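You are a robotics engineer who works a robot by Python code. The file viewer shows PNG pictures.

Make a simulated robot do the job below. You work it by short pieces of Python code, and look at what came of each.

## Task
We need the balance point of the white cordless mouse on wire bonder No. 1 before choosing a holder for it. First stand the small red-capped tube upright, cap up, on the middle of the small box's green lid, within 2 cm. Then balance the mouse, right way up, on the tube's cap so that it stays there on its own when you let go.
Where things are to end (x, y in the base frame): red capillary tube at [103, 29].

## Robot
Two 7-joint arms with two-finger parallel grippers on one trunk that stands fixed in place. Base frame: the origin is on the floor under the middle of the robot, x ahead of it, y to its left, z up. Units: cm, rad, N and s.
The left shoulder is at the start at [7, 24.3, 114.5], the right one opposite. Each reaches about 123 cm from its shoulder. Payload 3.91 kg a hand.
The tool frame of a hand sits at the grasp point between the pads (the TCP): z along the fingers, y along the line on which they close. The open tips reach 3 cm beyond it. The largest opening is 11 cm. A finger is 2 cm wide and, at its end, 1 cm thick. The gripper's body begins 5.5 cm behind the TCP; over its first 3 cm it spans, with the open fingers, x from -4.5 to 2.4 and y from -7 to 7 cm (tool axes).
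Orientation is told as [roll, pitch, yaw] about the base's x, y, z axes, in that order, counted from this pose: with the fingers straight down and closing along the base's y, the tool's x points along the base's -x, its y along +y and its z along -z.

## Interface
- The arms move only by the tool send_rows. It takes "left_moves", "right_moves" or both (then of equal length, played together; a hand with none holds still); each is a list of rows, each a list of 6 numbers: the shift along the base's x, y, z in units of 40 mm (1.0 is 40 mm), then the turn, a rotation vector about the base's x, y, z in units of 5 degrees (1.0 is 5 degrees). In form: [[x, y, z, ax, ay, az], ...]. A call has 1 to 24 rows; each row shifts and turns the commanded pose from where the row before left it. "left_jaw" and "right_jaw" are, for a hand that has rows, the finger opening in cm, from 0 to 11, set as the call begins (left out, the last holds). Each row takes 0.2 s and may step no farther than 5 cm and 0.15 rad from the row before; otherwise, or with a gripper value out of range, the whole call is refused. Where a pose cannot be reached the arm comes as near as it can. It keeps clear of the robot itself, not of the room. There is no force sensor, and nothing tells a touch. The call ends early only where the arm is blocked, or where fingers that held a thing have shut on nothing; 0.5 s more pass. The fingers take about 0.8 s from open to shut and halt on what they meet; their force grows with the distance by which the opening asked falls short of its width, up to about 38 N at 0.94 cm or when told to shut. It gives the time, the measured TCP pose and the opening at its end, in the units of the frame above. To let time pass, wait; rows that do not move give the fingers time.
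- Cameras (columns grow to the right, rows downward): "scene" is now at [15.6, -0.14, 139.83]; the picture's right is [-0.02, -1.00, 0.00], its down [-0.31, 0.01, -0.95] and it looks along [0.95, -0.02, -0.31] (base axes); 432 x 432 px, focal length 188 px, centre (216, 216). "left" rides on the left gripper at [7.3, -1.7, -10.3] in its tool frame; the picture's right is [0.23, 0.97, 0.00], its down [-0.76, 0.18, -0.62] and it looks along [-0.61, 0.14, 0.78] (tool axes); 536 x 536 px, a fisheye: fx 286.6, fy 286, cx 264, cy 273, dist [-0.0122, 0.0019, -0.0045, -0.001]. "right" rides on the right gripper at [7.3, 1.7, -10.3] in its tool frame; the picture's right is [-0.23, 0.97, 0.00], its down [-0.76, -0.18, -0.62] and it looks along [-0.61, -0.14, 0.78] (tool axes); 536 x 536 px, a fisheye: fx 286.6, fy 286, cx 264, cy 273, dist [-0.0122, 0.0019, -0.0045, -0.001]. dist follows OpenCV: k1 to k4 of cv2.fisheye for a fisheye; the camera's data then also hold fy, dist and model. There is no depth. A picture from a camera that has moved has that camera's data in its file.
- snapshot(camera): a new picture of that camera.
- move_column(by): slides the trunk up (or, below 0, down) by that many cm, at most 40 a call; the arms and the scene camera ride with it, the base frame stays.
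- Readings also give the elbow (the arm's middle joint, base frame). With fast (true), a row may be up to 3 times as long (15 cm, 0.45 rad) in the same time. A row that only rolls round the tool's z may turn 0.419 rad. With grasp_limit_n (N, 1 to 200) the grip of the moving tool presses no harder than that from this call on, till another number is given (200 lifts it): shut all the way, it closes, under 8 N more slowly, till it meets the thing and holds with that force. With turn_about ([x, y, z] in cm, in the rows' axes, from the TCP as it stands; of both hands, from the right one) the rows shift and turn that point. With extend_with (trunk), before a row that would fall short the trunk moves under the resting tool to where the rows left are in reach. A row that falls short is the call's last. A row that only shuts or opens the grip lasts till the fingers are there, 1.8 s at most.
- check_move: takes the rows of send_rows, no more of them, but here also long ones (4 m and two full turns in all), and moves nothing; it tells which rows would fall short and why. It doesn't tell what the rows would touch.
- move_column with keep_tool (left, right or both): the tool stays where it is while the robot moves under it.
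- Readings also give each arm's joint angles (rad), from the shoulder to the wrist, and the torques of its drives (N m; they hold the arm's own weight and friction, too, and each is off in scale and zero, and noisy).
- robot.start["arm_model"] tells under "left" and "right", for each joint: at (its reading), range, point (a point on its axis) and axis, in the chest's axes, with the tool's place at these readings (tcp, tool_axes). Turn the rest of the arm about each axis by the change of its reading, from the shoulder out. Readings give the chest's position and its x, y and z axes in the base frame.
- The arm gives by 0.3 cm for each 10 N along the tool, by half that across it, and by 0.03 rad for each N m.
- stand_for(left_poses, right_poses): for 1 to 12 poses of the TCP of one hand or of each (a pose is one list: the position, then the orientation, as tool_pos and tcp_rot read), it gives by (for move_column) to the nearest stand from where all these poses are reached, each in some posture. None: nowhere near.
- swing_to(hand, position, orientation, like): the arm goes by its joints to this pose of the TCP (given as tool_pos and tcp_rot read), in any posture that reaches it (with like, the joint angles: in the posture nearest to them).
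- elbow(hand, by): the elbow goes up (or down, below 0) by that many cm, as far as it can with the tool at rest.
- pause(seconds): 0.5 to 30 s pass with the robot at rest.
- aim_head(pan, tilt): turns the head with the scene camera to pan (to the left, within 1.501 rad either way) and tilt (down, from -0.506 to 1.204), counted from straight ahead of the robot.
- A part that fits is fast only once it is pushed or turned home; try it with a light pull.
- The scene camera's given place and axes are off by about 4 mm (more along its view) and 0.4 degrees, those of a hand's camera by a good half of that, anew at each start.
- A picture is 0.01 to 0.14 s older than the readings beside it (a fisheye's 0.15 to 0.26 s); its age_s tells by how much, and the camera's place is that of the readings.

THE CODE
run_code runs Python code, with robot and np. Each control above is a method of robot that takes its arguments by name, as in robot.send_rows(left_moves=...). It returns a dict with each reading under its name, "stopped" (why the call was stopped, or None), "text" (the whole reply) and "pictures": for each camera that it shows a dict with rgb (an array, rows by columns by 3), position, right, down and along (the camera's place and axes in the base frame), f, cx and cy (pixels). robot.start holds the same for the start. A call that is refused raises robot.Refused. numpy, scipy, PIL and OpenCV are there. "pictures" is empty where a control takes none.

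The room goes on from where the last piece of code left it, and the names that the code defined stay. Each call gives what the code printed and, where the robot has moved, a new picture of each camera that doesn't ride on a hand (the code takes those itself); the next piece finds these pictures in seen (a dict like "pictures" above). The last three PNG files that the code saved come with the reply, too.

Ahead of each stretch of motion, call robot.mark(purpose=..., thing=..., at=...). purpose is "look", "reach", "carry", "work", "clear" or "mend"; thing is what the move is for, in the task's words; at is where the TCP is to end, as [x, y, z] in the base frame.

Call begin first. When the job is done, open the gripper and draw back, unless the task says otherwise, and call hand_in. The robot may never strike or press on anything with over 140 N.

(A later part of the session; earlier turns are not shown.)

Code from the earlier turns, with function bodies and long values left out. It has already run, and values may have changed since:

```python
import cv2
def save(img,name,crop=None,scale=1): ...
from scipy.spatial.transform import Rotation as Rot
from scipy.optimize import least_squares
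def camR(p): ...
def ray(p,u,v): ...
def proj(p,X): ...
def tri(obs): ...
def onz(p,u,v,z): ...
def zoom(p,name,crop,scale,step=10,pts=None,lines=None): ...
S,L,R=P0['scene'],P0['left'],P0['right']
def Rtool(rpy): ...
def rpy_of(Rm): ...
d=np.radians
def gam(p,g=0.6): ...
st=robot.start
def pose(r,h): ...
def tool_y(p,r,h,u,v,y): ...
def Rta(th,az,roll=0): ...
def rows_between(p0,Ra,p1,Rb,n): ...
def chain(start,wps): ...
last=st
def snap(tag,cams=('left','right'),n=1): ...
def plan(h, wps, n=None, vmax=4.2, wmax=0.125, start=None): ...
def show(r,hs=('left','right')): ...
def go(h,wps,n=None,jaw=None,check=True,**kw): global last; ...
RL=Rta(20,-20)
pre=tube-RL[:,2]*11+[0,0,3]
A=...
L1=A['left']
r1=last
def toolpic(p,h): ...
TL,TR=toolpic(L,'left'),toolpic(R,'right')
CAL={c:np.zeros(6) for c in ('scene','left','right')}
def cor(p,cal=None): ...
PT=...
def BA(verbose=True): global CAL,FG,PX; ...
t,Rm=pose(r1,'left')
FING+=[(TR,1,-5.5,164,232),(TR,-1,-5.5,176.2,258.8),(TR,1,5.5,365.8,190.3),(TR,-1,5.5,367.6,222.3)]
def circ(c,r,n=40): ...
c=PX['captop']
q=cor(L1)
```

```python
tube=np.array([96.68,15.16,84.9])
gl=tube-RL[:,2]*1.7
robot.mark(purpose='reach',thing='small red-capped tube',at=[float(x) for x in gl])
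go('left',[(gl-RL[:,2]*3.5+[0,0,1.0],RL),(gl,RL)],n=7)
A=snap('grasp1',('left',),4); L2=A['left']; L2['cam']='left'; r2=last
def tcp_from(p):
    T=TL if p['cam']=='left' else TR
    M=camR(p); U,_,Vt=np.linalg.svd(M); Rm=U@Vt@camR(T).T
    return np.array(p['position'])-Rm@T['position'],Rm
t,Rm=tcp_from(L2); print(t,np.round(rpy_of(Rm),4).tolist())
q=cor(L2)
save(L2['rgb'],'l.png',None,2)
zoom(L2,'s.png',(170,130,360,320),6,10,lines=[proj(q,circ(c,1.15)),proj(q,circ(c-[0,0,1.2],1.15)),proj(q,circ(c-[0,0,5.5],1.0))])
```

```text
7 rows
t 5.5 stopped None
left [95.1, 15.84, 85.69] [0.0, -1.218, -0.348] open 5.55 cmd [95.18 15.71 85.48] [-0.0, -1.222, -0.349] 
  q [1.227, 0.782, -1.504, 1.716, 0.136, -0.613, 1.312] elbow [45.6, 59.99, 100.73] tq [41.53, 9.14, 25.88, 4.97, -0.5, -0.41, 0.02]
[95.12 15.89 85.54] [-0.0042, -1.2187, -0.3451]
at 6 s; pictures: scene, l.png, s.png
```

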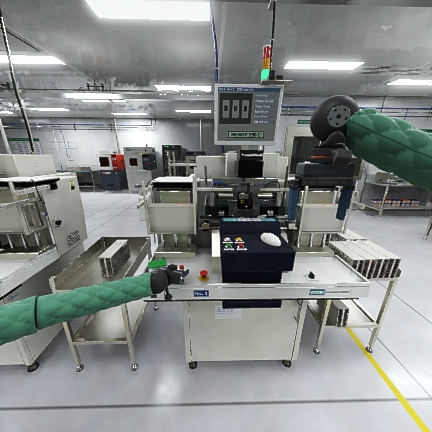

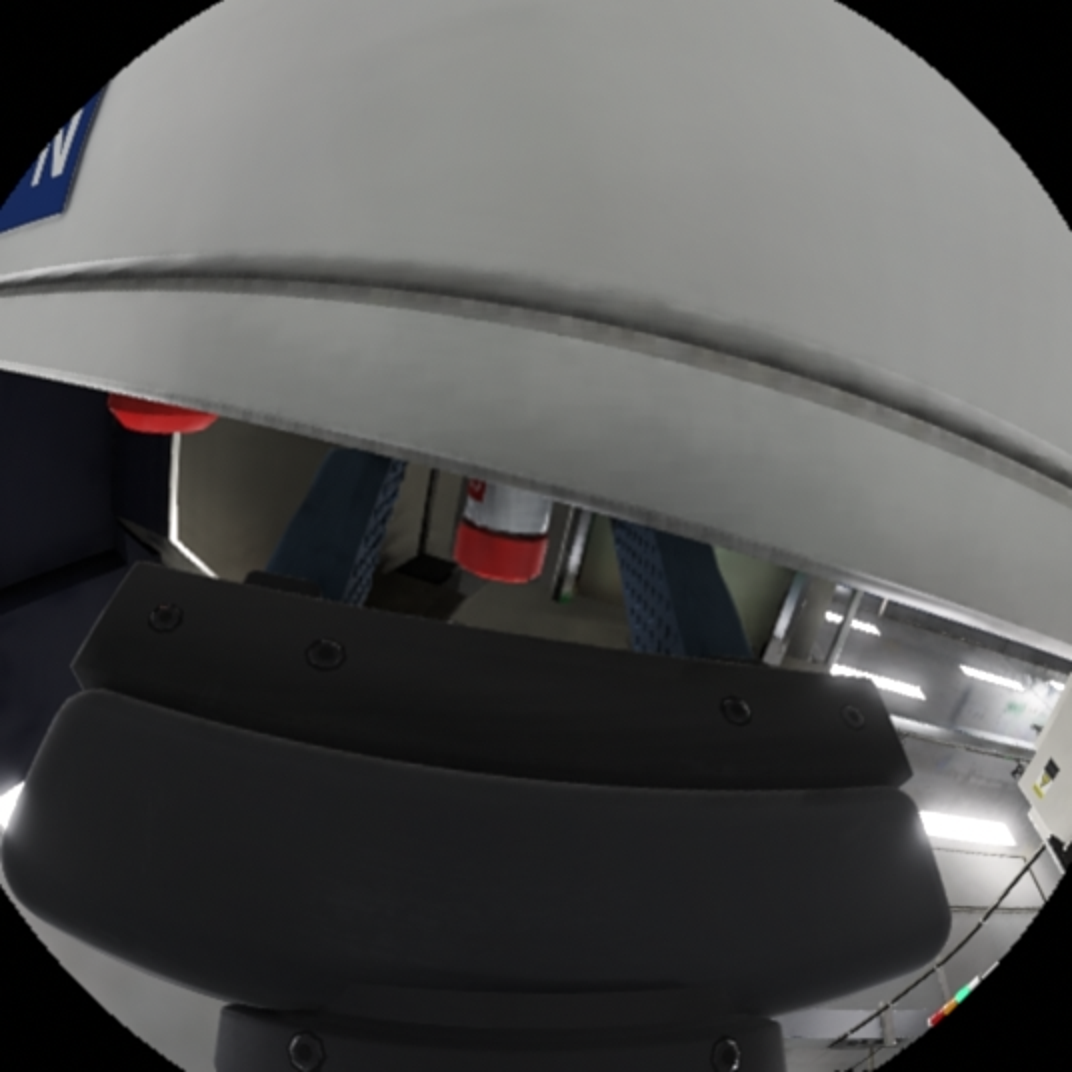

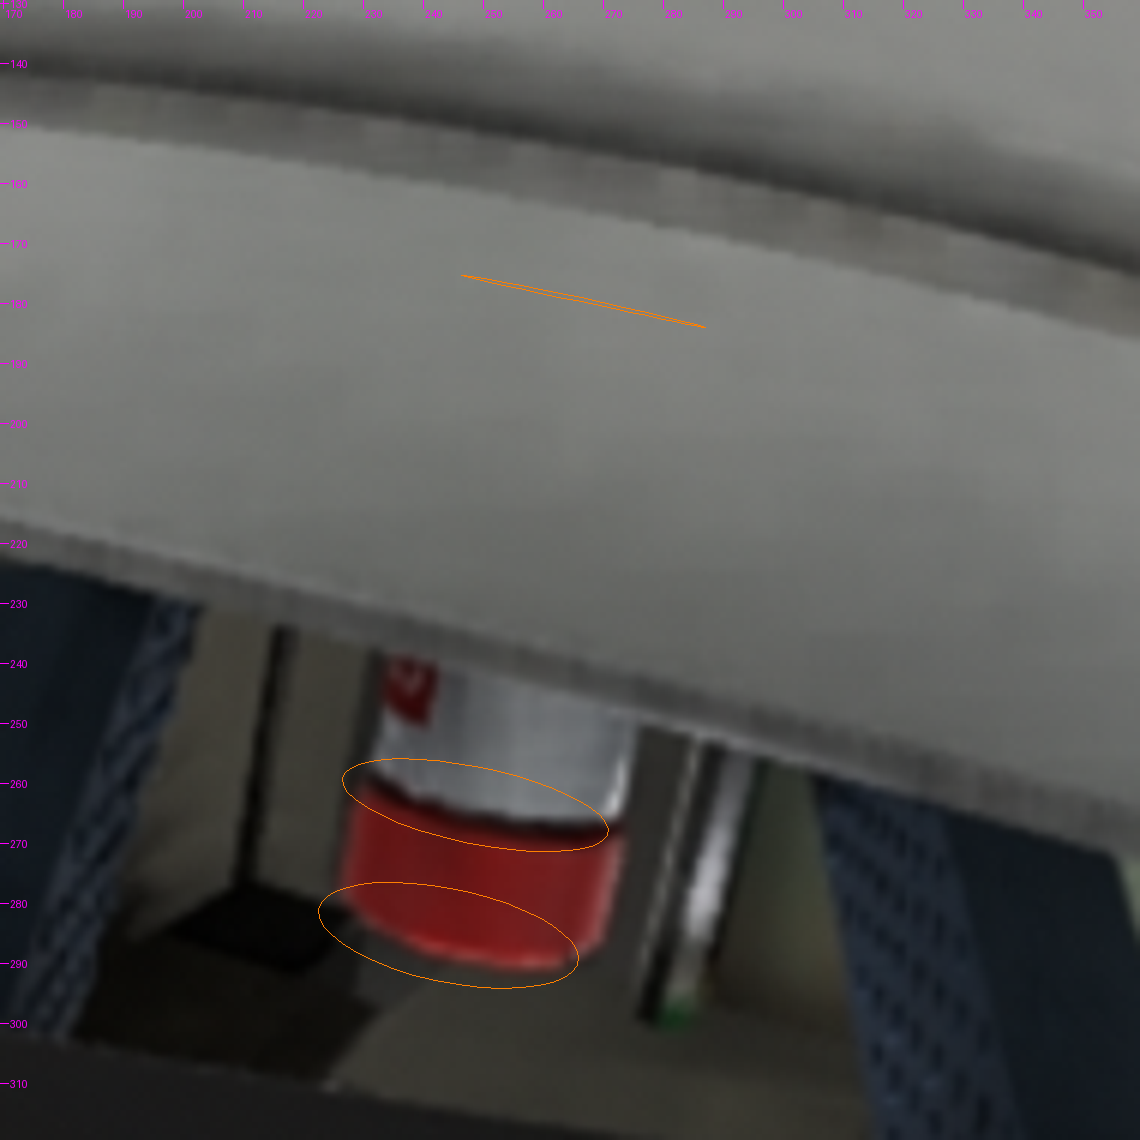

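```python
o,dd=ray(cor(TL),251.7,260.3)
dist=np.linalg.norm(c-[0,0,1.2]-q['position']); x=o+dd*dist
print('cap bottom centre in tool',x,' expected',RL.T@(c-[0,0,1.2]-gl))
if abs(x[1])<0.2:
    last=robot.send_rows(left_moves=[[0,0,0,0,0,0]],left_jaw=0,grasp_limit_n=10); show(last,('left',))
    A=snap('closed1',('left',),4); L3=A['left']; L3['cam']='left'
    t,Rm=tcp_from(L3); print(t,np.round(rpy_of(Rm),4).tolist())
    zoom(L3,'s.png',(170,130,360,320),6,10,lines=[proj(q,circ(c,1.15)),proj(q,circ(c-[0,0,1.2],1.15))])
```

```text
cap bottom centre in tool [-1.14 -0.03  1.45]  expected [-1.3   0.    1.23]
t 8.4 stopped None
left [95.14, 15.6, 85.63] [0.0, -1.222, -0.35] open 2.05 cmd [95.18 15.71 85.48] [-0.0, -1.222, -0.349] 
  q [1.22, 0.78, -1.499, 1.716, 0.131, -0.613, 1.311] elbow [45.45, 59.33, 100.56] tq [41.92, 9.71, 26.05, 4.59, -0.59, -0.43, -0.03]
[95.09 15.7  85.57] [0.0021, -1.2218, -0.3523]
at 8 s; pictures: scene, s.png
```

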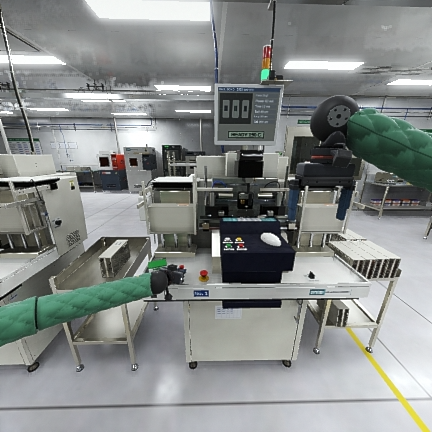

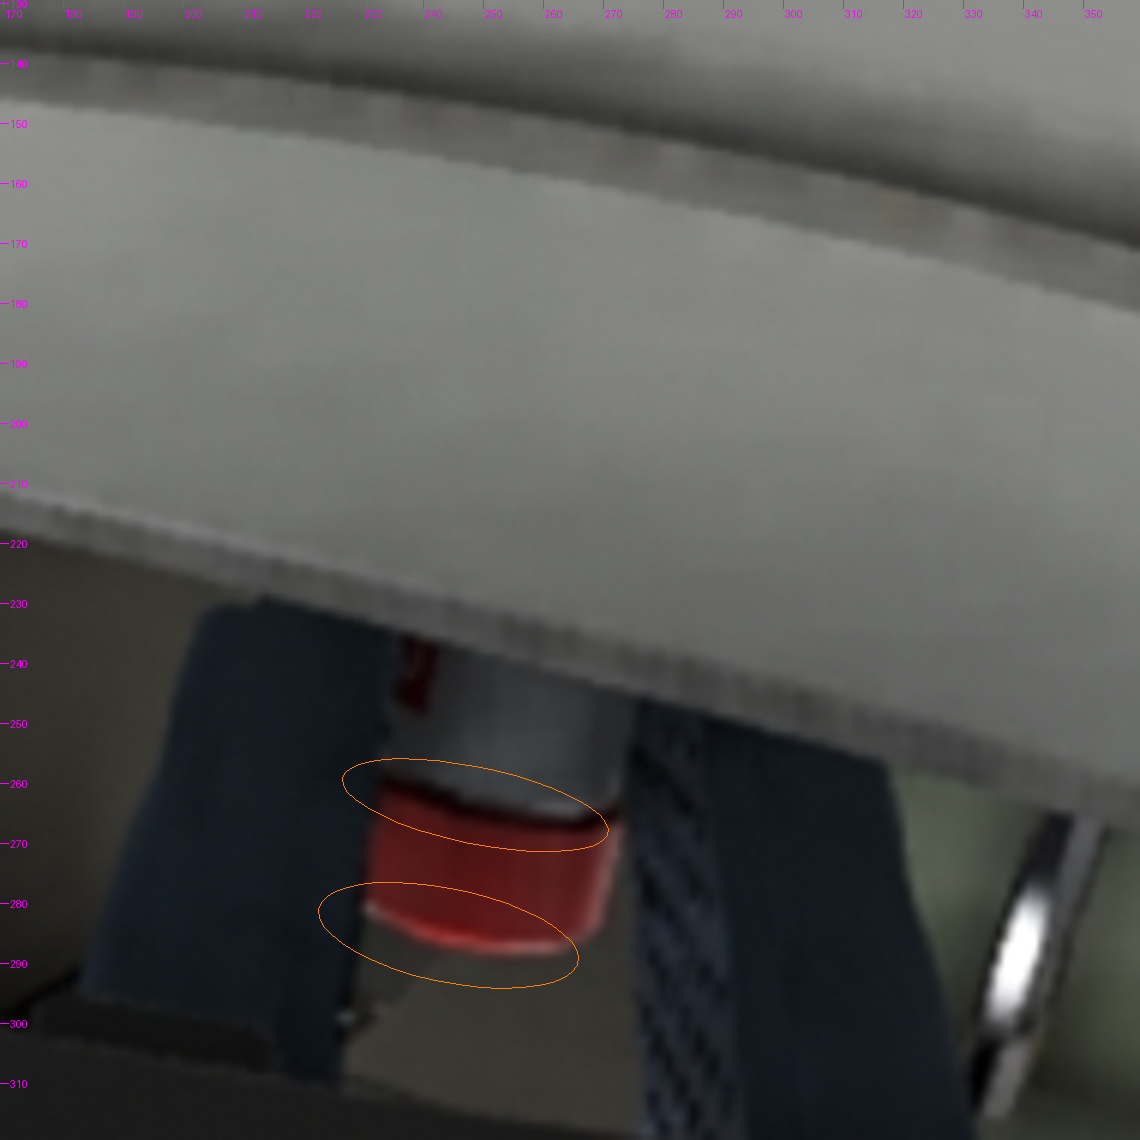

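```python
RL2=Rta(20,-60)
tgt=np.array([102.8,28.7])
hz=RL2[:,2].copy(); hz[2]=0; hz/=np.linalg.norm(hz)
pl=np.r_[tgt,gl[2]+3.5]-hz*1.85
robot.mark(purpose='carry',thing='small red-capped tube',at=[float(x) for x in pl])
wps=[(gl+[0,0,3.8],RL),(gl*0.8+pl*0.2+[0,0,5.2],Rta(20,-28)),(gl*0.1+pl*0.9+[0,0,2.7],Rta(20,-56)),(pl+[0,0,0.5],RL2)]
go('left',wps,n=14)
A=snap('above lid',('left',),4); L4=A['left']; L4['cam']='left'; r4=last
t,Rm=tcp_from(L4); print(t,np.round(rpy_of(Rm),4).tolist())
save(L4['rgb'],'l.png',None,2)
zoom(gam(L4,.7),'s.png',(170,130,360,320),6,10)
```

```text
14 rows
t 11.7 stopped None
left [101.77, 30.31, 89.65] [-0.001, -1.224, -1.043] open 2.06 cmd [101.88  30.3   89.48] [0.0, -1.222, -1.047] 
  q [1.714, 0.752, -2.206, 1.23, 0.353, 0.625, 1.243] elbow [48.34, 58.87, 118.32] tq [46.09, -0.82, 20.83, -2.16, 0.09, -0.38, 0.04]
[101.86  30.52  89.65] [-0.007, -1.2259, -1.0396]
at 12 s; pictures: scene, l.png, s.png
```

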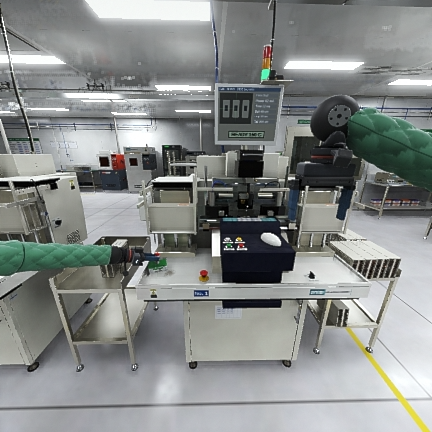

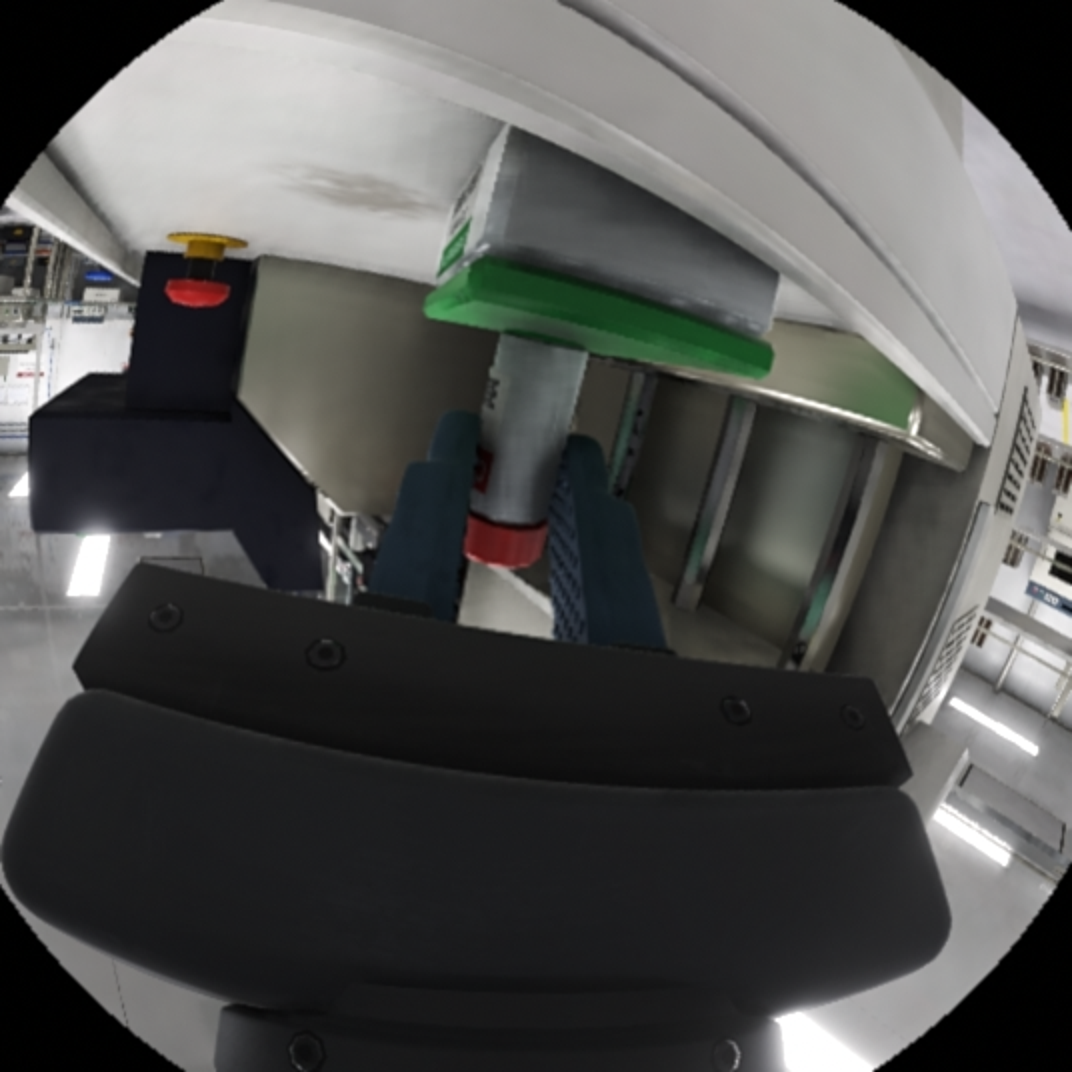

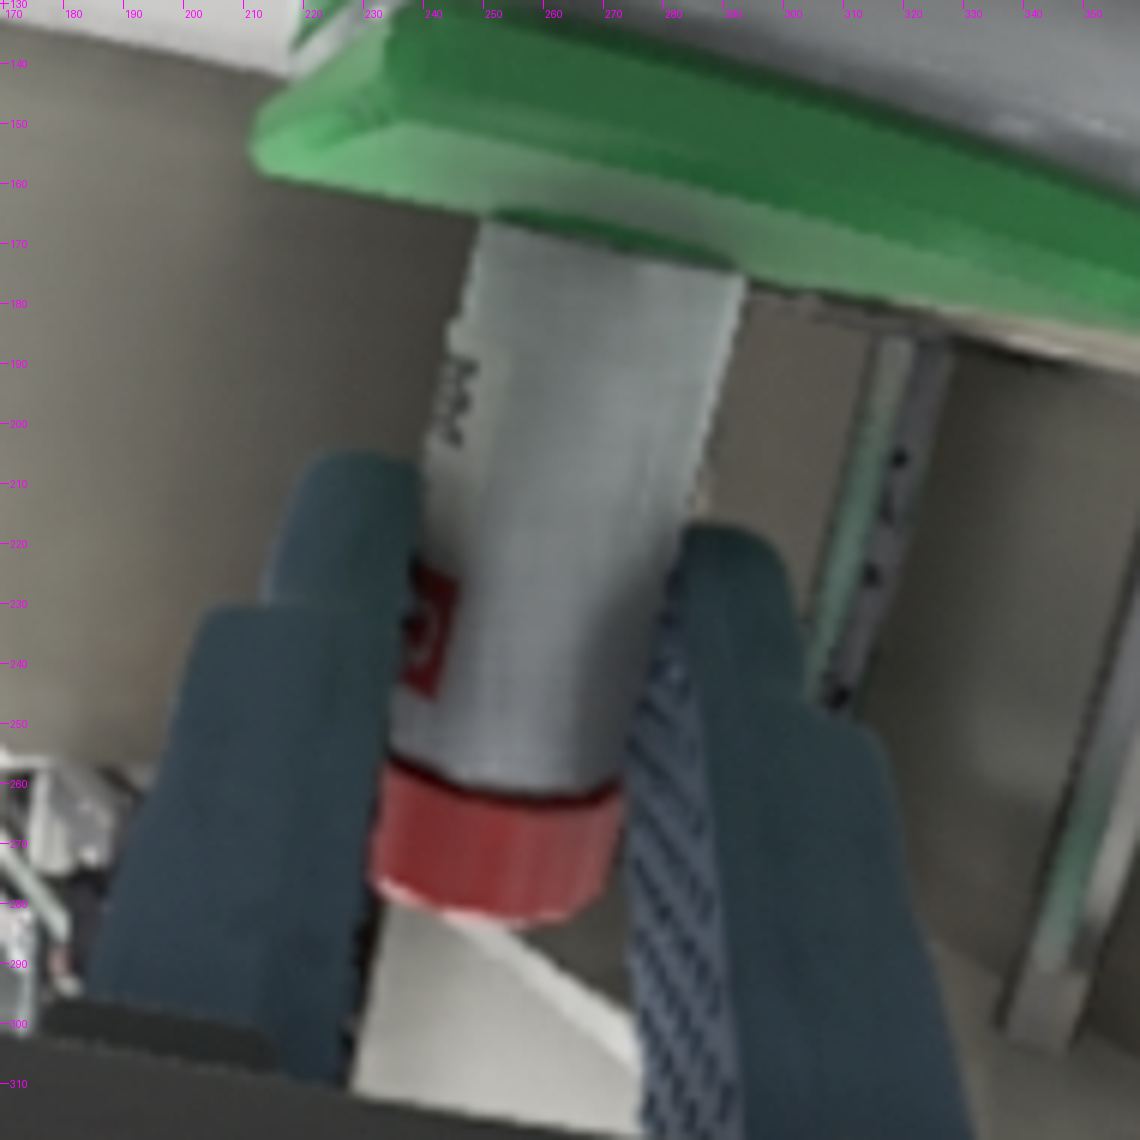

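```python
zoom(gam(L4,.7),'s.png',(230,150,310,230),14,5)
zoom(gam(L4,.7),'l.png',(220,215,300,295),14,5)
zoom(gam(L2,.7),'r.png',(220,220,300,300),14,5)
```

```text
at 12 s; pictures: s.png, l.png, r.png
```

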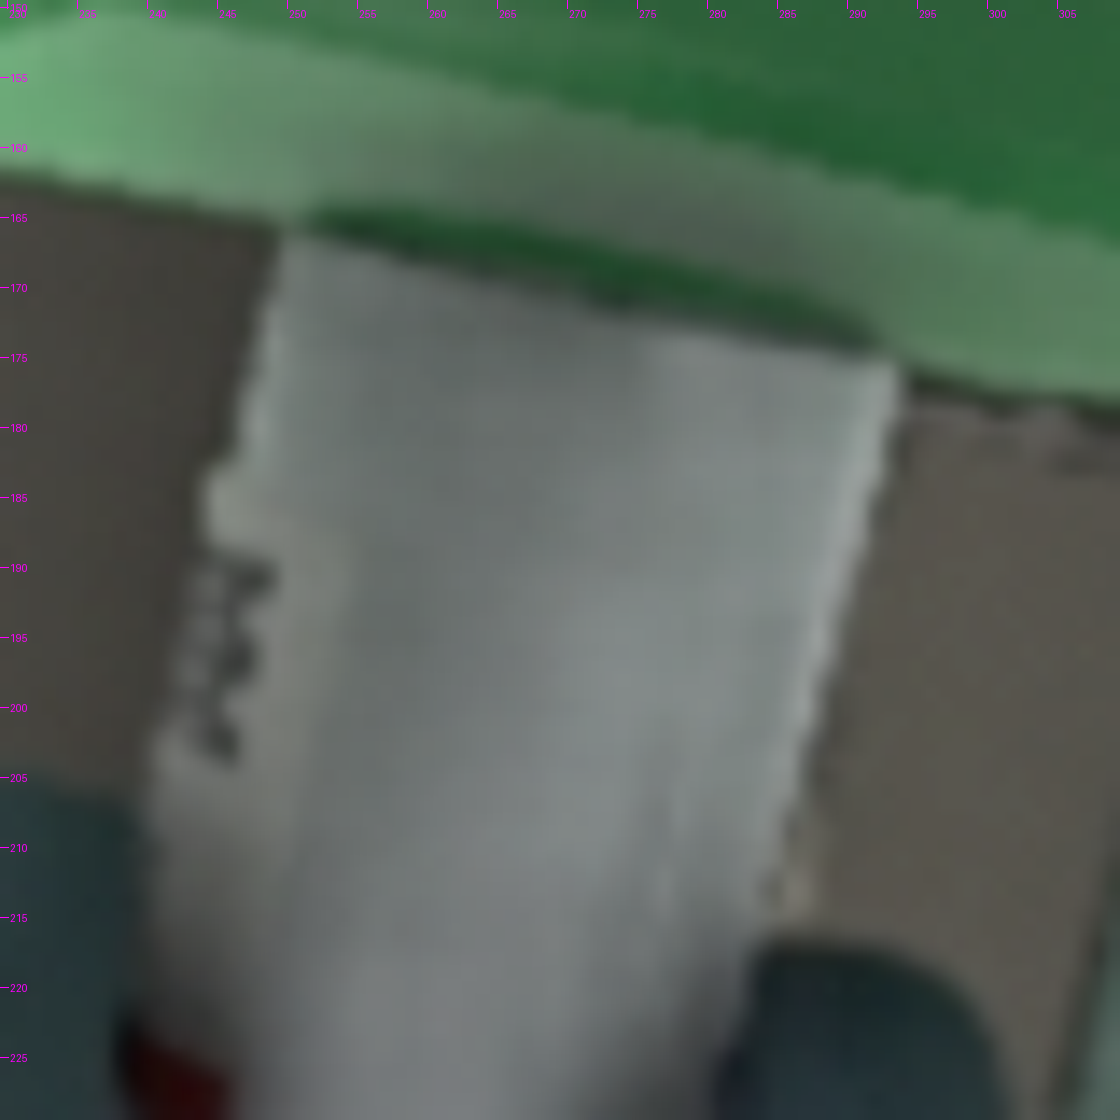

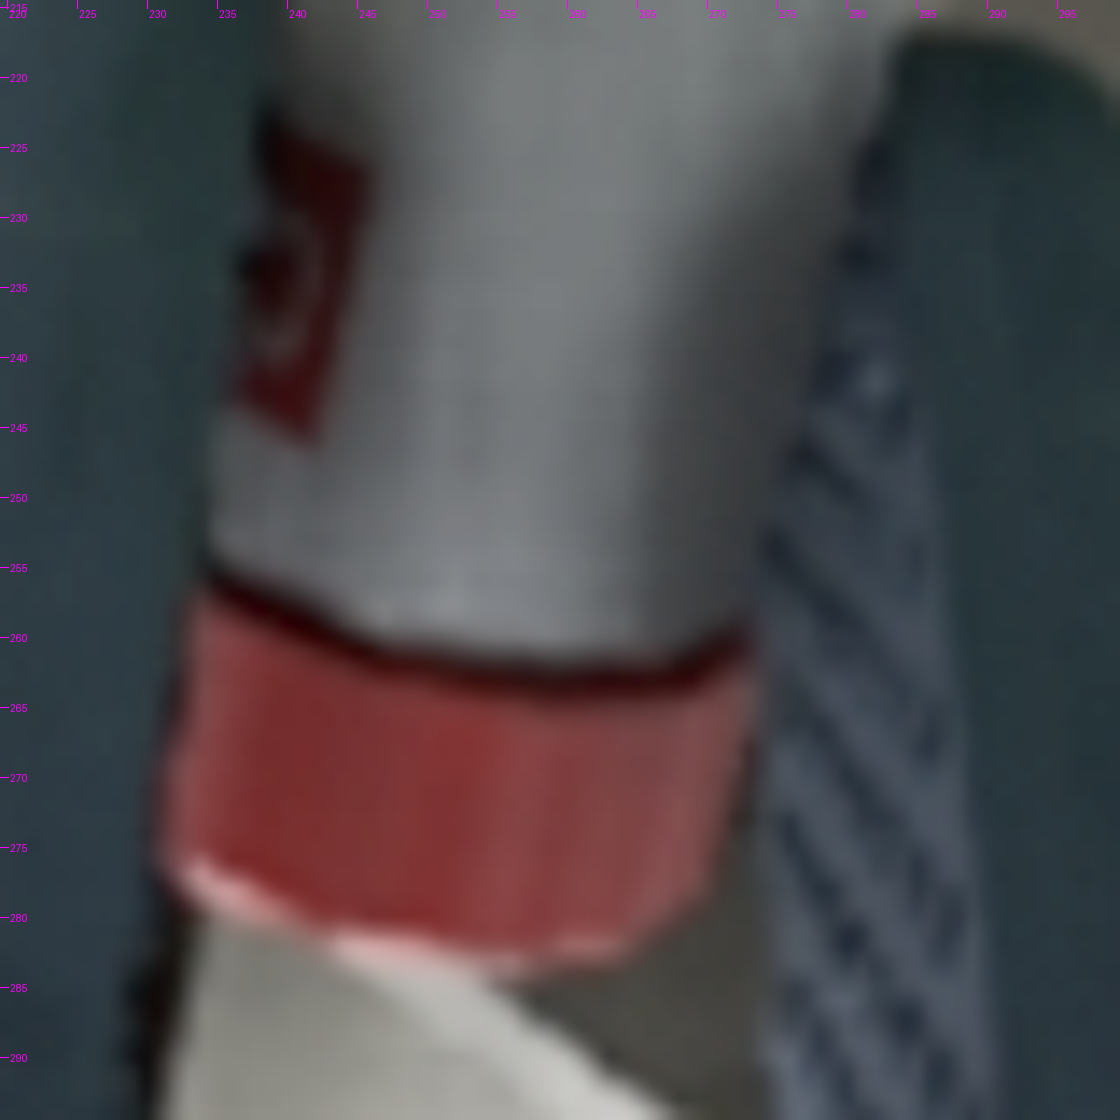

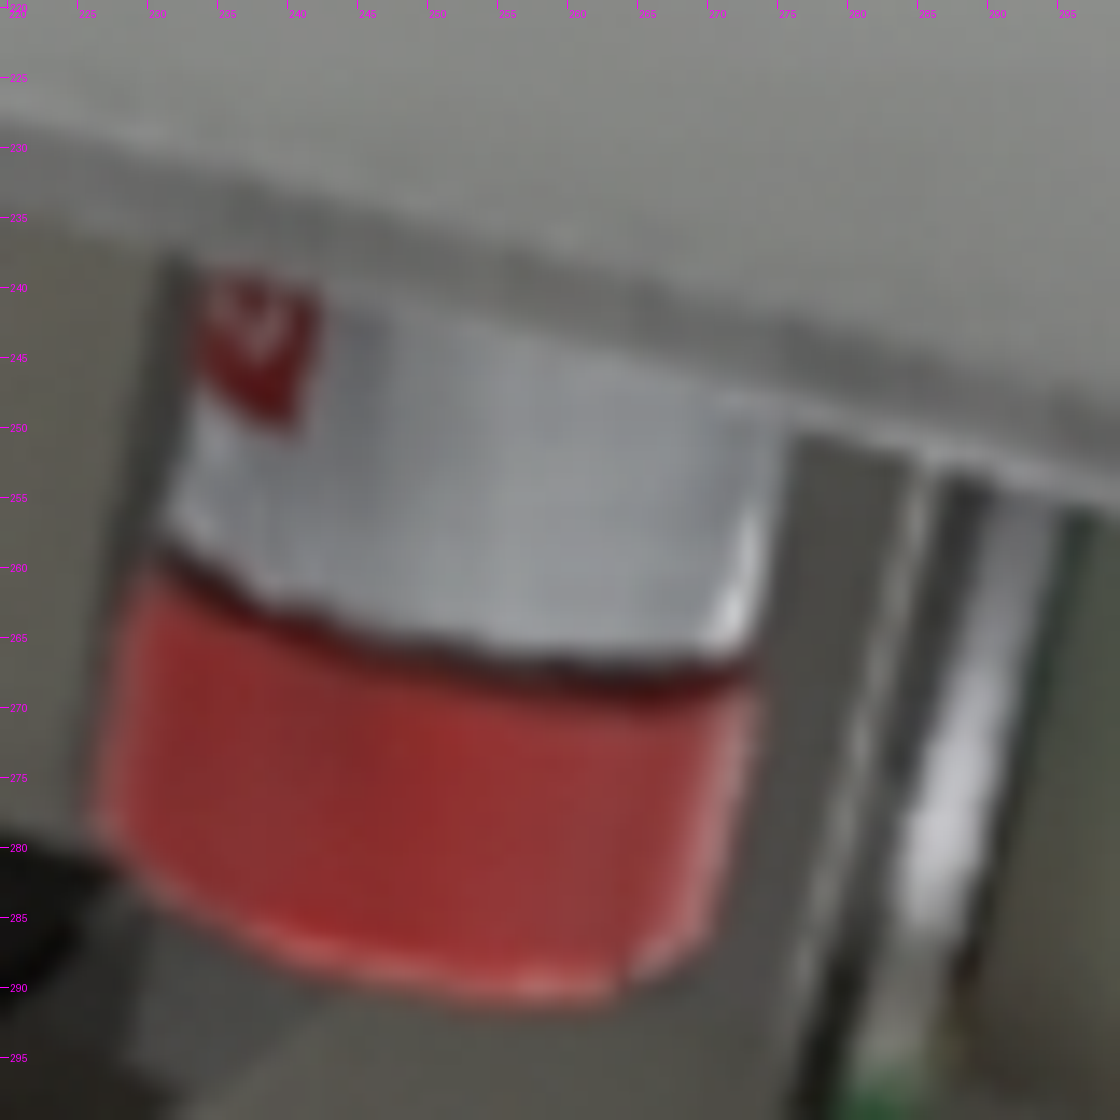

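```python
def cmdpic(p,t,Rm):
    T=TL if p['cam']=='left' else TR
    q=dict(p); q['position']=t+Rm@T['position']; q['right'],q['down'],q['along']=(Rm@camR(T)).T; return q
def sil_res(q,uv,b,ax,r):
    o,dd=ray(q,*uv); n=np.cross(dd,ax); n/=np.linalg.norm(n)
    return (abs((b-o)@n)-r)/np.linalg.norm(b+ax*3-o)*286
def rim_res(q,uvs,cc,ax,r,near):
    e1=q['position']-cc; e1=e1-ax*(e1@ax); e1/=np.linalg.norm(e1); e2=np.cross(ax,e1)
    a=np.linspace(-1.6,1.6,80); P=cc+r*(np.outer(np.cos(a),e1)*(1 if near else -1)+np.outer(np.sin(a),e2))
    return poly_res(proj(q,P),uvs)
def poly_res(W,uvs):
    out=[]; A_=W[:-1]; B_=W[1:]; E=B_-A_
    for uv in uvs:
        tt=np.clip(((uv-A_)*E).sum(1)/(E*E).sum(1),0,1); D=uv-(A_+E*tt[:,None]); i=np.argmin((D*D).sum(1))
        out.append(np.linalg.norm(D[i])*np.sign(E[i,0]*D[i,1]-E[i,1]*D[i,0]))
    return out
E1=dict(body=[(269.3,92),(258,136),(293,97),(283.5,142)],cap=[(255,143),(253,152),(283.8,148),(281.7,158)],bn=[(275,89.5),(283,90.3),(290,92.6)],cn=[(258,139.7),(266,139.7),(275,141.5),(282,144.5)],tf=[(257,157),(267,159.6),(277,161.3)])
E2=dict(body=[(231.3,256),(276,251),(273.3,264)],cap=[(228.8,263),(226,276),(273.8,271),(271,284)],cn=[(232,261.7),(240,266),(250,268.5),(262,270),(270,269.5)],tn=[(229,282.5),(240,288.6),(250,290.7),(258,291.6),(266,289.6)])
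E4=dict(body=[(249.3,166.5),(246.3,181.5),(294.2,176),(290.3,190),(286,206),(273.7,252)],cap=[(273,265),(270.3,276)],bf=[(255,164.2),(265,165.2),(275,167.2),(285,170.4),(290,172.5)],bn=[(255,167.3),(265,169.9),(275,172),(285,174),(291,175)],cn=[(236,258.3),(245,262.5),(255,264.7),(262,265),(270,263.5)],tn=[(232,277.7),(240,281.3),(250,283.7),(256,284.4),(264,283),(269,279)])
def tube_res(q,E,b,ax,sh):
    rb,rc,H,hc=sh; out=[]
    out+=[sil_res(q,uv,b,ax,rb) for uv in E.get('body',[])]+[sil_res(q,uv,b,ax,rc) for uv in E.get('cap',[])]
    for k,h,r,near in (('bn',0,rb,1),('bf',0,rb,0),('cn',H-hc,rc,1),('tn',H,rc,1),('tf',H,rc,0)):
        if k in E: out+=rim_res(q,np.array(E[k],float),b+ax*h,ax,r,near)
    return out
q1=cor(cmdpic(L1,pre,RL)); q2=cor(cmdpic(L2,gl,RL)); q4=cor(cmdpic(L4,pl+[0,0,.5],RL2))
up=np.array([0,0,1.]); hy=RL2[:,1]
def ax4(x):
    a=up+hz*x[0]+hy*x[1]; return a/np.linalg.norm(a)
def f(x):
    sh=x[:4]; b1=x[4:7]; b2=b1+x[7:10]; b4=x[10:13]; a4=ax4(x[13:15])
    out=tube_res(q1,E1,b1,up,sh)+tube_res(q2,E2,b2,up,sh)+tube_res(q4,E4,b4,a4,sh)
    return np.r_[np.array(out)/.35,x[7:10]/.1,(b1[:2]-[96.68,15.16])/.2,x[14]/.01]
s=least_squares(f,np.r_[1,1.15,5.5,1.2,96.7,15.2,82,0,0,0,102.8,28.7,86,0,0]); x=s.x; sd=np.sqrt(np.diag(np.linalg.inv(s.jac.T@s.jac)))
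print('shape',x[:4],sd[:4],'b1',x[4:7],x[7:10],'b4',x[10:13],sd[10:13],'lean deg',np.degrees(x[13:15]),np.degrees(sd[13:15])); print(np.round(s.fun*.35,1))
SH=x[:4]; b4=x[10:13]; a4=ax4(x[13:15])
print('tool frame base',RL2.T@(b4-pl-[0,0,.5]),'top',RL2.T@(b4+a4*SH[2]-pl-[0,0,.5]))
lid=np.array([PX[k] for k in ('lidNR','lidNL','lidFL','lidFR','lidNR')]); lid[:,2]=85.5
def seg(P,n=12): return np.vstack([np.linspace(P[i],P[i+1],n) for i in range(len(P)-1)])
zoom(gam(L4,.7),'s.png',(200,50,400,210),6,10,lines=[proj(q4,seg(lid))])
```

```text
shape [1.06 1.19 5.62 1.14] [0.01 0.01 0.04 0.01] b1 [96.89 14.98 81.85] [ 0.07  0.11 -0.16] b4 [102.54  29.09  85.39] [0.06 0.09 0.01] lean deg [ 9.41 -0.11] [0.34 0.16]
[-0.9 -0.  -1.  -0.3 -0.2 -0.2 -0.2 -0.1 -0.3 -0.1 -0.   0.4  1.2  1.3  0.6 -1.1 -1.3 -1.2  0.9  0.1  0.4 -0.4  0.1  0.1  0.4 -0.3 -0.6 -0.2 -0.
  0.1  0.6 -0.1  0.1 -0.2  0.7  0.2 -0.1  0.3  0.1 -0.  -0.2  0.   0.3 -0.2  0.1  0.4  0.3  0.1 -0.3  0.1  0.3 -0.1 -0.4 -0.3 -0.5 -0.4 -0.3 -0.
  0.1  0.5  0.5  0.1  0.2  0.2  0.2  0.4 -0.6  0.4 -0.3 -0.1]
tool frame base [ 3.38 -0.03  2.7 ] top [-2.14 -0.04  1.66]
at 12 s; pictures: s.png
```

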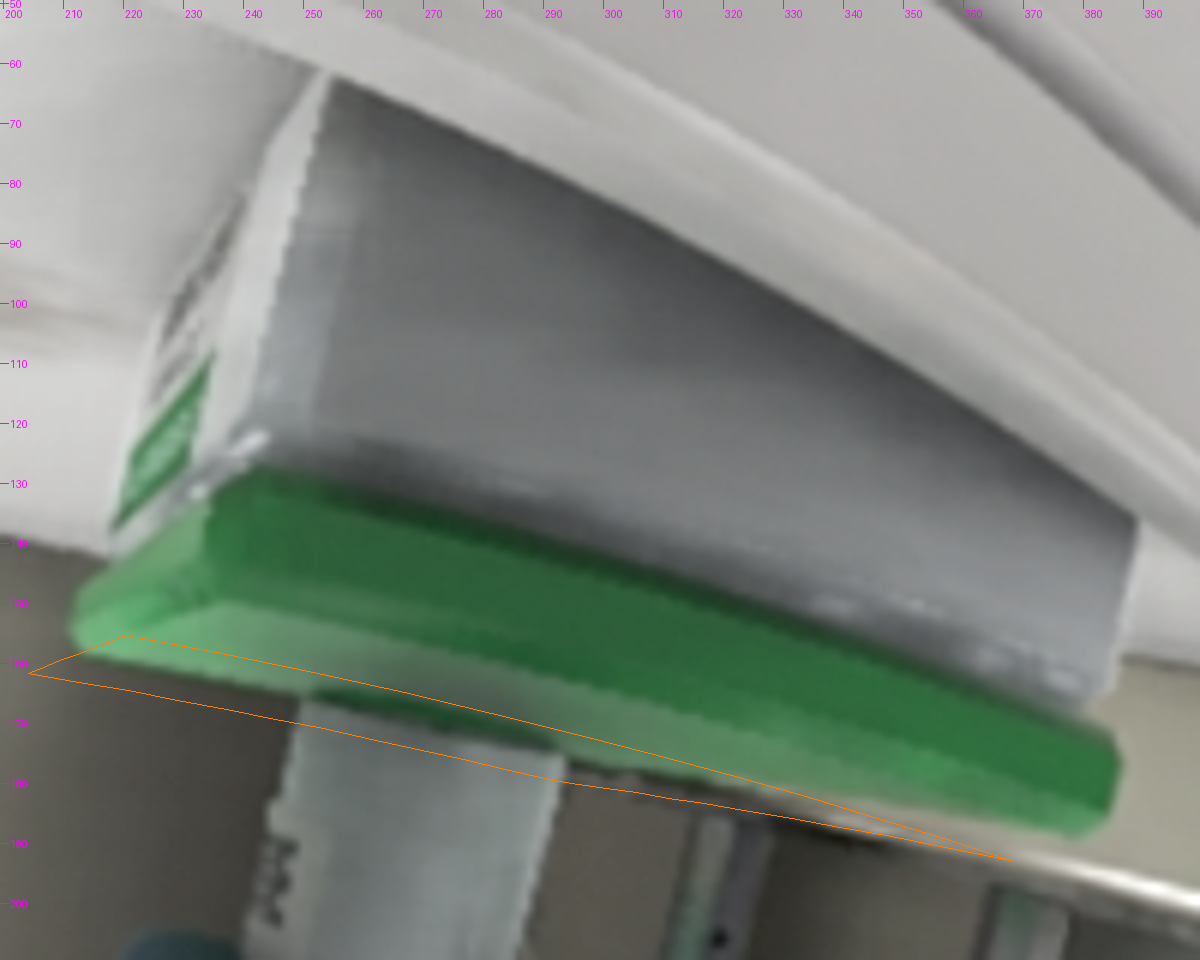

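```python
def avgpic(p,r,cm=None):
    t,Rm=tcp_from(p); t2,R2=pose(r,p['cam']); ts=[t,t2]; Rs=[Rm,R2,R2]
    if cm is not None: ts.append(cm[0]); Rs.append(cm[1])
    return cmdpic(p,np.mean(ts,0),Rot.from_matrix(Rs).mean().as_matrix())
L0a=avgpic(L,st); R0a=avgpic(R,st); L1a=avgpic(L1,r1,(pre,RL)); L4a=avgpic(L4,r4,(pl+[0,0,.5],RL2))
def nudge(p,x):
    q=dict(p); q['position']=p['position']+x[:3]; q['right'],q['down'],q['along']=(Rot.from_rotvec(x[3:]).as_matrix()@camR(p)).T; return q
def subpix_contour(score,box,level,k=4):
    a=cv2.resize(score[box[1]:box[3],box[0]:box[2]].astype(np.float32),None,fx=k,fy=k,interpolation=cv2.INTER_CUBIC)
    cs,_=cv2.findContours((a>level).astype(np.uint8),cv2.RETR_EXTERNAL,cv2.CHAIN_APPROX_NONE)
    cc=max(cs,key=cv2.contourArea)[:,0,:].astype(float)
    return (cc+.5)/k-.5+[box[0],box[1]]
def green(p):
    a=p['rgb'].astype(float); return (a[...,1]-.5*(a[...,0]+a[...,2]))/(a.mean(2)+25)
from scipy.spatial import ConvexHull
def hull_res(W,uv):
    H=ConvexHull(W).equations; return (uv@H[:,:2].T+H[:,2]).max(1)
def lid_pts(x):
    cx,cy,zt,yaw,a,b,t,bv=x; P=[]
    for sx in (-1,1):
        for sy in (-1,1):
            for z,zz in ((0,-bv),(-t,-t+bv)):
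                P+=[[sx*(a-bv),sy*(b-bv),z],[sx*a,sy*(b-bv),zz],[sx*(a-bv),sy*b,zz]]
    return np.array(P)@Rot.from_euler('z',yaw).as_matrix().T+[cx,cy,zt]
views=[(L0a,subpix_contour(green(L),(190,268,240,295),.33)),(R0a,subpix_contour(green(R),(465,245,498,278),.27)),(L1a,subpix_contour(green(L1),(365,155,470,205),.25)),(L4a,subpix_contour(green(L4),(205,122,392,192),.19))]
views=[(p,cc[ConvexHull(cc).vertices]) for p,cc in views]
views[0]=(L0a,np.array([uv for uv in views[0][1] if uv[1]>272])); views[1]=(R0a,np.array([uv for uv in views[1][1] if uv[1]>259 or uv[0]>491]))
views[2]=(L1a,np.array([(369.5,163),(372,158.7),(376,171.5),(383,177.3),(400,182.3),(425,189.3),(445,196),(457,199.3),(461,194),(464,187),(460,183),(440,177),(410,168.7),(385,161)]))
views[3]=(L4a,np.array([(211.5,154),(214,158.5),(230,161.7),(245,164.7),(300,177),(330,182),(360,186.3),(378,188.8),(384,184),(386.3,177),(383,171),(350,158.3),(310,145.3),(270,133.5),(243,127.3),(225,138.5),(213,148)]))
def f(x):
    out=[]
    for i,(p,cc) in enumerate(views):
        e=x[8+6*i:14+6*i]
        out+=list(hull_res(proj(nudge(cor(p),e),lid_pts(x[:8])),cc)/.6)+list(e[:3]/.08)+list(e[3:]/.003)
    return np.r_[out,(x[7]-.15)/.05]
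s=least_squares(f,np.r_[103,28.6,85.5,d(19.5),3,4.5,.6,.15,np.zeros(24)]); x=s.x; sd=np.sqrt(np.diag(np.linalg.inv(s.jac.T@s.jac)))
print(x[:8],sd[:8],np.degrees(x[3])); print(np.round(x[8:].reshape(4,6)*[1,1,1,57,57,57],2)); print(np.std(s.fun))
LID=x[:8].copy(); q4=nudge(cor(L4a),x[26:32]); q1=nudge(cor(L1a),x[20:26]); q0=nudge(cor(L0a),x[8:14]); qr0=nudge(cor(R0a),x[14:20])
cc=tri([(q0,164.2,257),(qr0,451.7,255.2),(q1,267.3,157.3)]); print(cc)
def f(x):
    sh=x[:4]; b1=x[4:7]; b2=b1+x[7:10]; b4=x[10:13]; a4=ax4(x[13:15])
    out=tube_res(q1,E1,b1,up,sh)+tube_res(q2,E2,b2,up,sh)+tube_res(q4,E4,b4,a4,sh)
    return np.r_[np.array(out)/.35,x[7:10]/.1,(b1[:2]-cc[0][:2])/.1,x[14]/.01]
s=least_squares(f,np.r_[1,1.15,5.5,1.2,96.7,15.2,82,0,0,0,102.8,28.7,86,0,0]); x=s.x; sd=np.sqrt(np.diag(np.linalg.inv(s.jac.T@s.jac)))
print('shape',x[:4],sd[:4],'b1',x[4:7],x[7:10],'b4',x[10:13],sd[10:13],'lean deg',np.degrees(x[13:15]),np.degrees(sd[13:15]))
SH=x[:4]; b4=x[10:13]; a4=ax4(x[13:15])
def hull_line(W):
    v=ConvexHull(W).vertices; return W[np.r_[v,v[0]]]
zoom(gam(L4,.7),'s.png',(200,50,400,210),6,10,lines=[hull_line(proj(q4,lid_pts(LID)))],pts=views[3][1])
```

```text
[103.12  28.73  85.37   0.33   3.03   4.56   0.86   0.21] [0.1  0.08 0.07 0.01 0.04 0.03 0.02 0.03] 18.94780124624916
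[[ 0.01  0.02  0.03  0.06 -0.18  0.07]
 [-0.   -0.01 -0.01 -0.1   0.04 -0.02]
 [ 0.01  0.06 -0.07 -0.08  0.13  0.1 ]
 [-0.02 -0.06  0.05 -0.04  0.03 -0.05]]
0.5868915138085989
(array([96.92, 15.07, 87.24]), [array([ 0.3, -0.7]), array([0.4, 0.9]), array([-0.9, -1. ])])
shape [1.06 1.19 5.63 1.13] [0.01 0.01 0.03 0.01] b1 [96.93 15.1  81.66] [ 0.01 -0.02  0.01] b4 [102.5   29.06  85.55] [0.05 0.07 0.01] lean deg [9.24 0.  ] [0.34 0.16]
at 12 s; pictures: s.png
```

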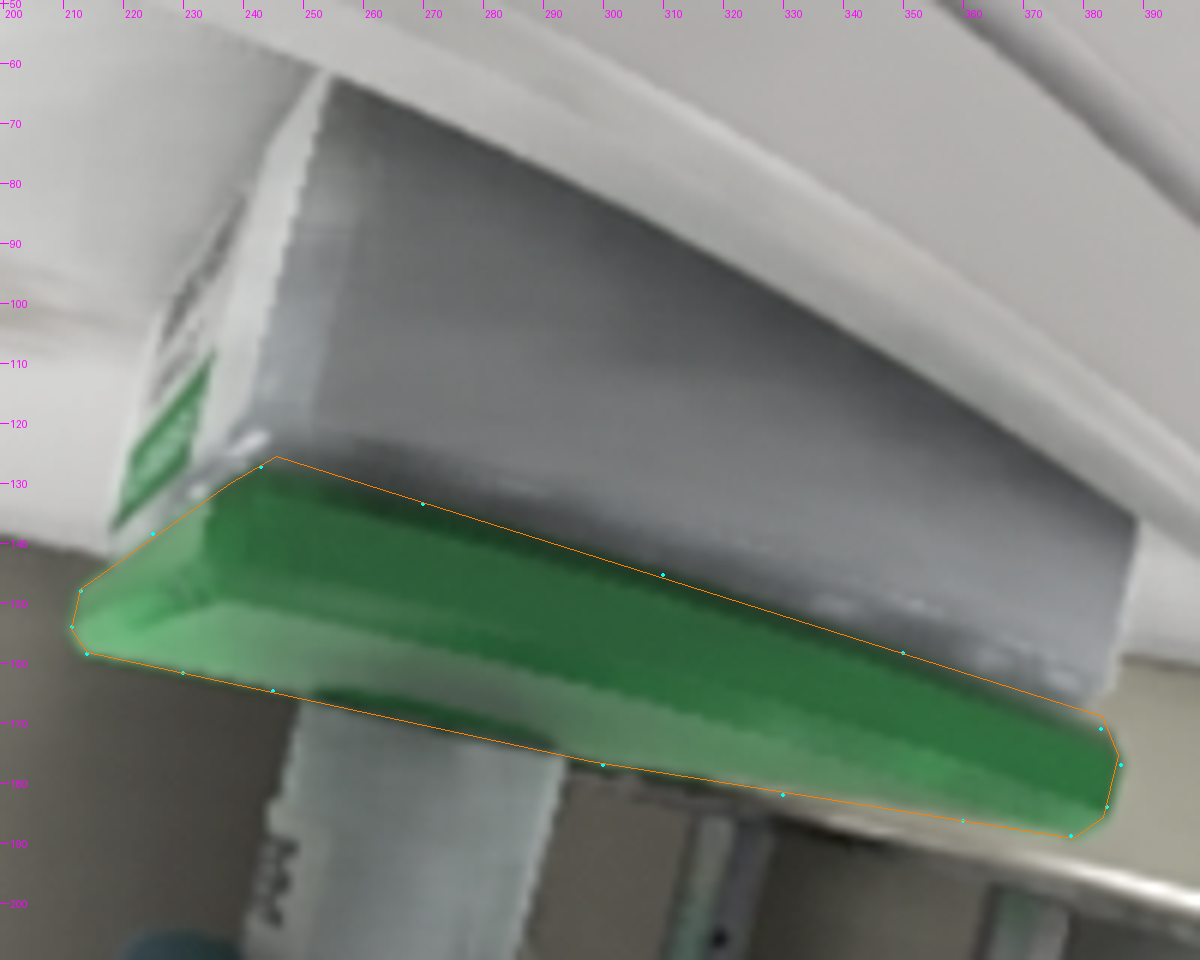

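```python
B=snap('above lid',('right','scene'),12); B['right']['cam']='right'; B['scene']['cam']='scene'
E4b=dict(E4); E4b.pop('bf'); E4b.pop('bn')
base4=np.array([(252,164.4),(255,164.2),(265,165.2),(275,167.2),(285,170.4),(290,172.3)])
def tube_pts(b,ax,sh,bv=0.12,part='body'):
    rb,rc,H,hc=sh; e1=np.cross(ax,[0,1,0]); e1/=np.linalg.norm(e1); e2=np.cross(ax,e1)
    a=np.linspace(0,2*np.pi,60,endpoint=False); ring=np.outer(np.cos(a),e1)+np.outer(np.sin(a),e2)
    prof=[(0,rb-bv),(bv,rb),(H-hc,rb)] if part=='body' else [(H-hc,rc),(H,rc)]
    return np.vstack([b+ax*h+r*ring for h,r in prof])
E1b=dict(E1); base1=np.array(E1b.pop('bn'),float)
for l0 in (0,.16):
    def f(x):
        sh=x[:4]; b1=x[4:7]; b2=b1+x[7:10]; b4=x[10:13]; a4=ax4(x[13:15])
        out=tube_res(q1,E1b,b1,up,sh)+tube_res(q2,E2,b2,up,sh)+tube_res(q4,E4b,b4,a4,sh)
        out+=list(hull_res(proj(q4,tube_pts(b4,a4,sh,x[15])),base4))+list(hull_res(proj(q1,tube_pts(b1,up,sh,x[15])),base1))
        return np.r_[np.array(out)/.35,x[7:10]/.1,(b1[:2]-cc[0][:2])/.1,x[14]/.01,(x[15]-.1)/.1]
    s=least_squares(f,np.r_[1,1.15,5.5,1.2,96.9,15.1,81.7,0,0,0,102.8,28.7,85.6,l0,0,.1]); x=s.x; sd=np.sqrt(np.diag(np.linalg.inv(s.jac.T@s.jac)))
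    print(s.cost,'shape',x[:4],x[15],'b1',x[4:7],x[7:10],'b4',x[10:13],sd[10:13],'lean deg',np.degrees(x[13:15]),np.degrees(sd[13:15]))
SH=x[:4]; b4=x[10:13]; a4=ax4(x[13:15]); BV=x[15]
qr=nudge(cor(B['right']),np.zeros(6))
zoom(gam(B['right'],.7),'r.png',(460,235,520,295),16,5)
zoom(gam(B['right'],.7),'l.png',(460,235,520,295),16,5,lines=[hull_line(proj(qr,lid_pts(LID))),hull_line(proj(qr,tube_pts(b4,a4,SH))),hull_line(proj(qr,tube_pts(b4,a4,SH,part='cap')))])
qs=cor(B['scene'])
zoom(gam(B['scene'],.7),'s.png',(135,240,180,280),22,5,lines=[hull_line(proj(qs,lid_pts(LID))),hull_line(proj(qs,tube_pts(b4,a4,SH))),hull_line(proj(qs,tube_pts(b4,a4,SH,part='cap')))])
```

```text
50.56825702579444 shape [1.06 1.19 5.65 1.15] 0.05768012437401574 b1 [96.94 15.1  81.64] [ 0.06 -0.03  0.03] b4 [102.45  29.12  85.58] [0.06 0.08 0.03] lean deg [11.75  0.33] [0.95 0.21]
50.56825702508742 shape [1.06 1.19 5.65 1.15] 0.05768147044038784 b1 [96.94 15.1  81.64] [ 0.06 -0.03  0.03] b4 [102.45  29.12  85.58] [0.06 0.08 0.03] lean deg [11.75  0.33] [0.95 0.21]
at 12 s; pictures: r.png, l.png, s.png
```

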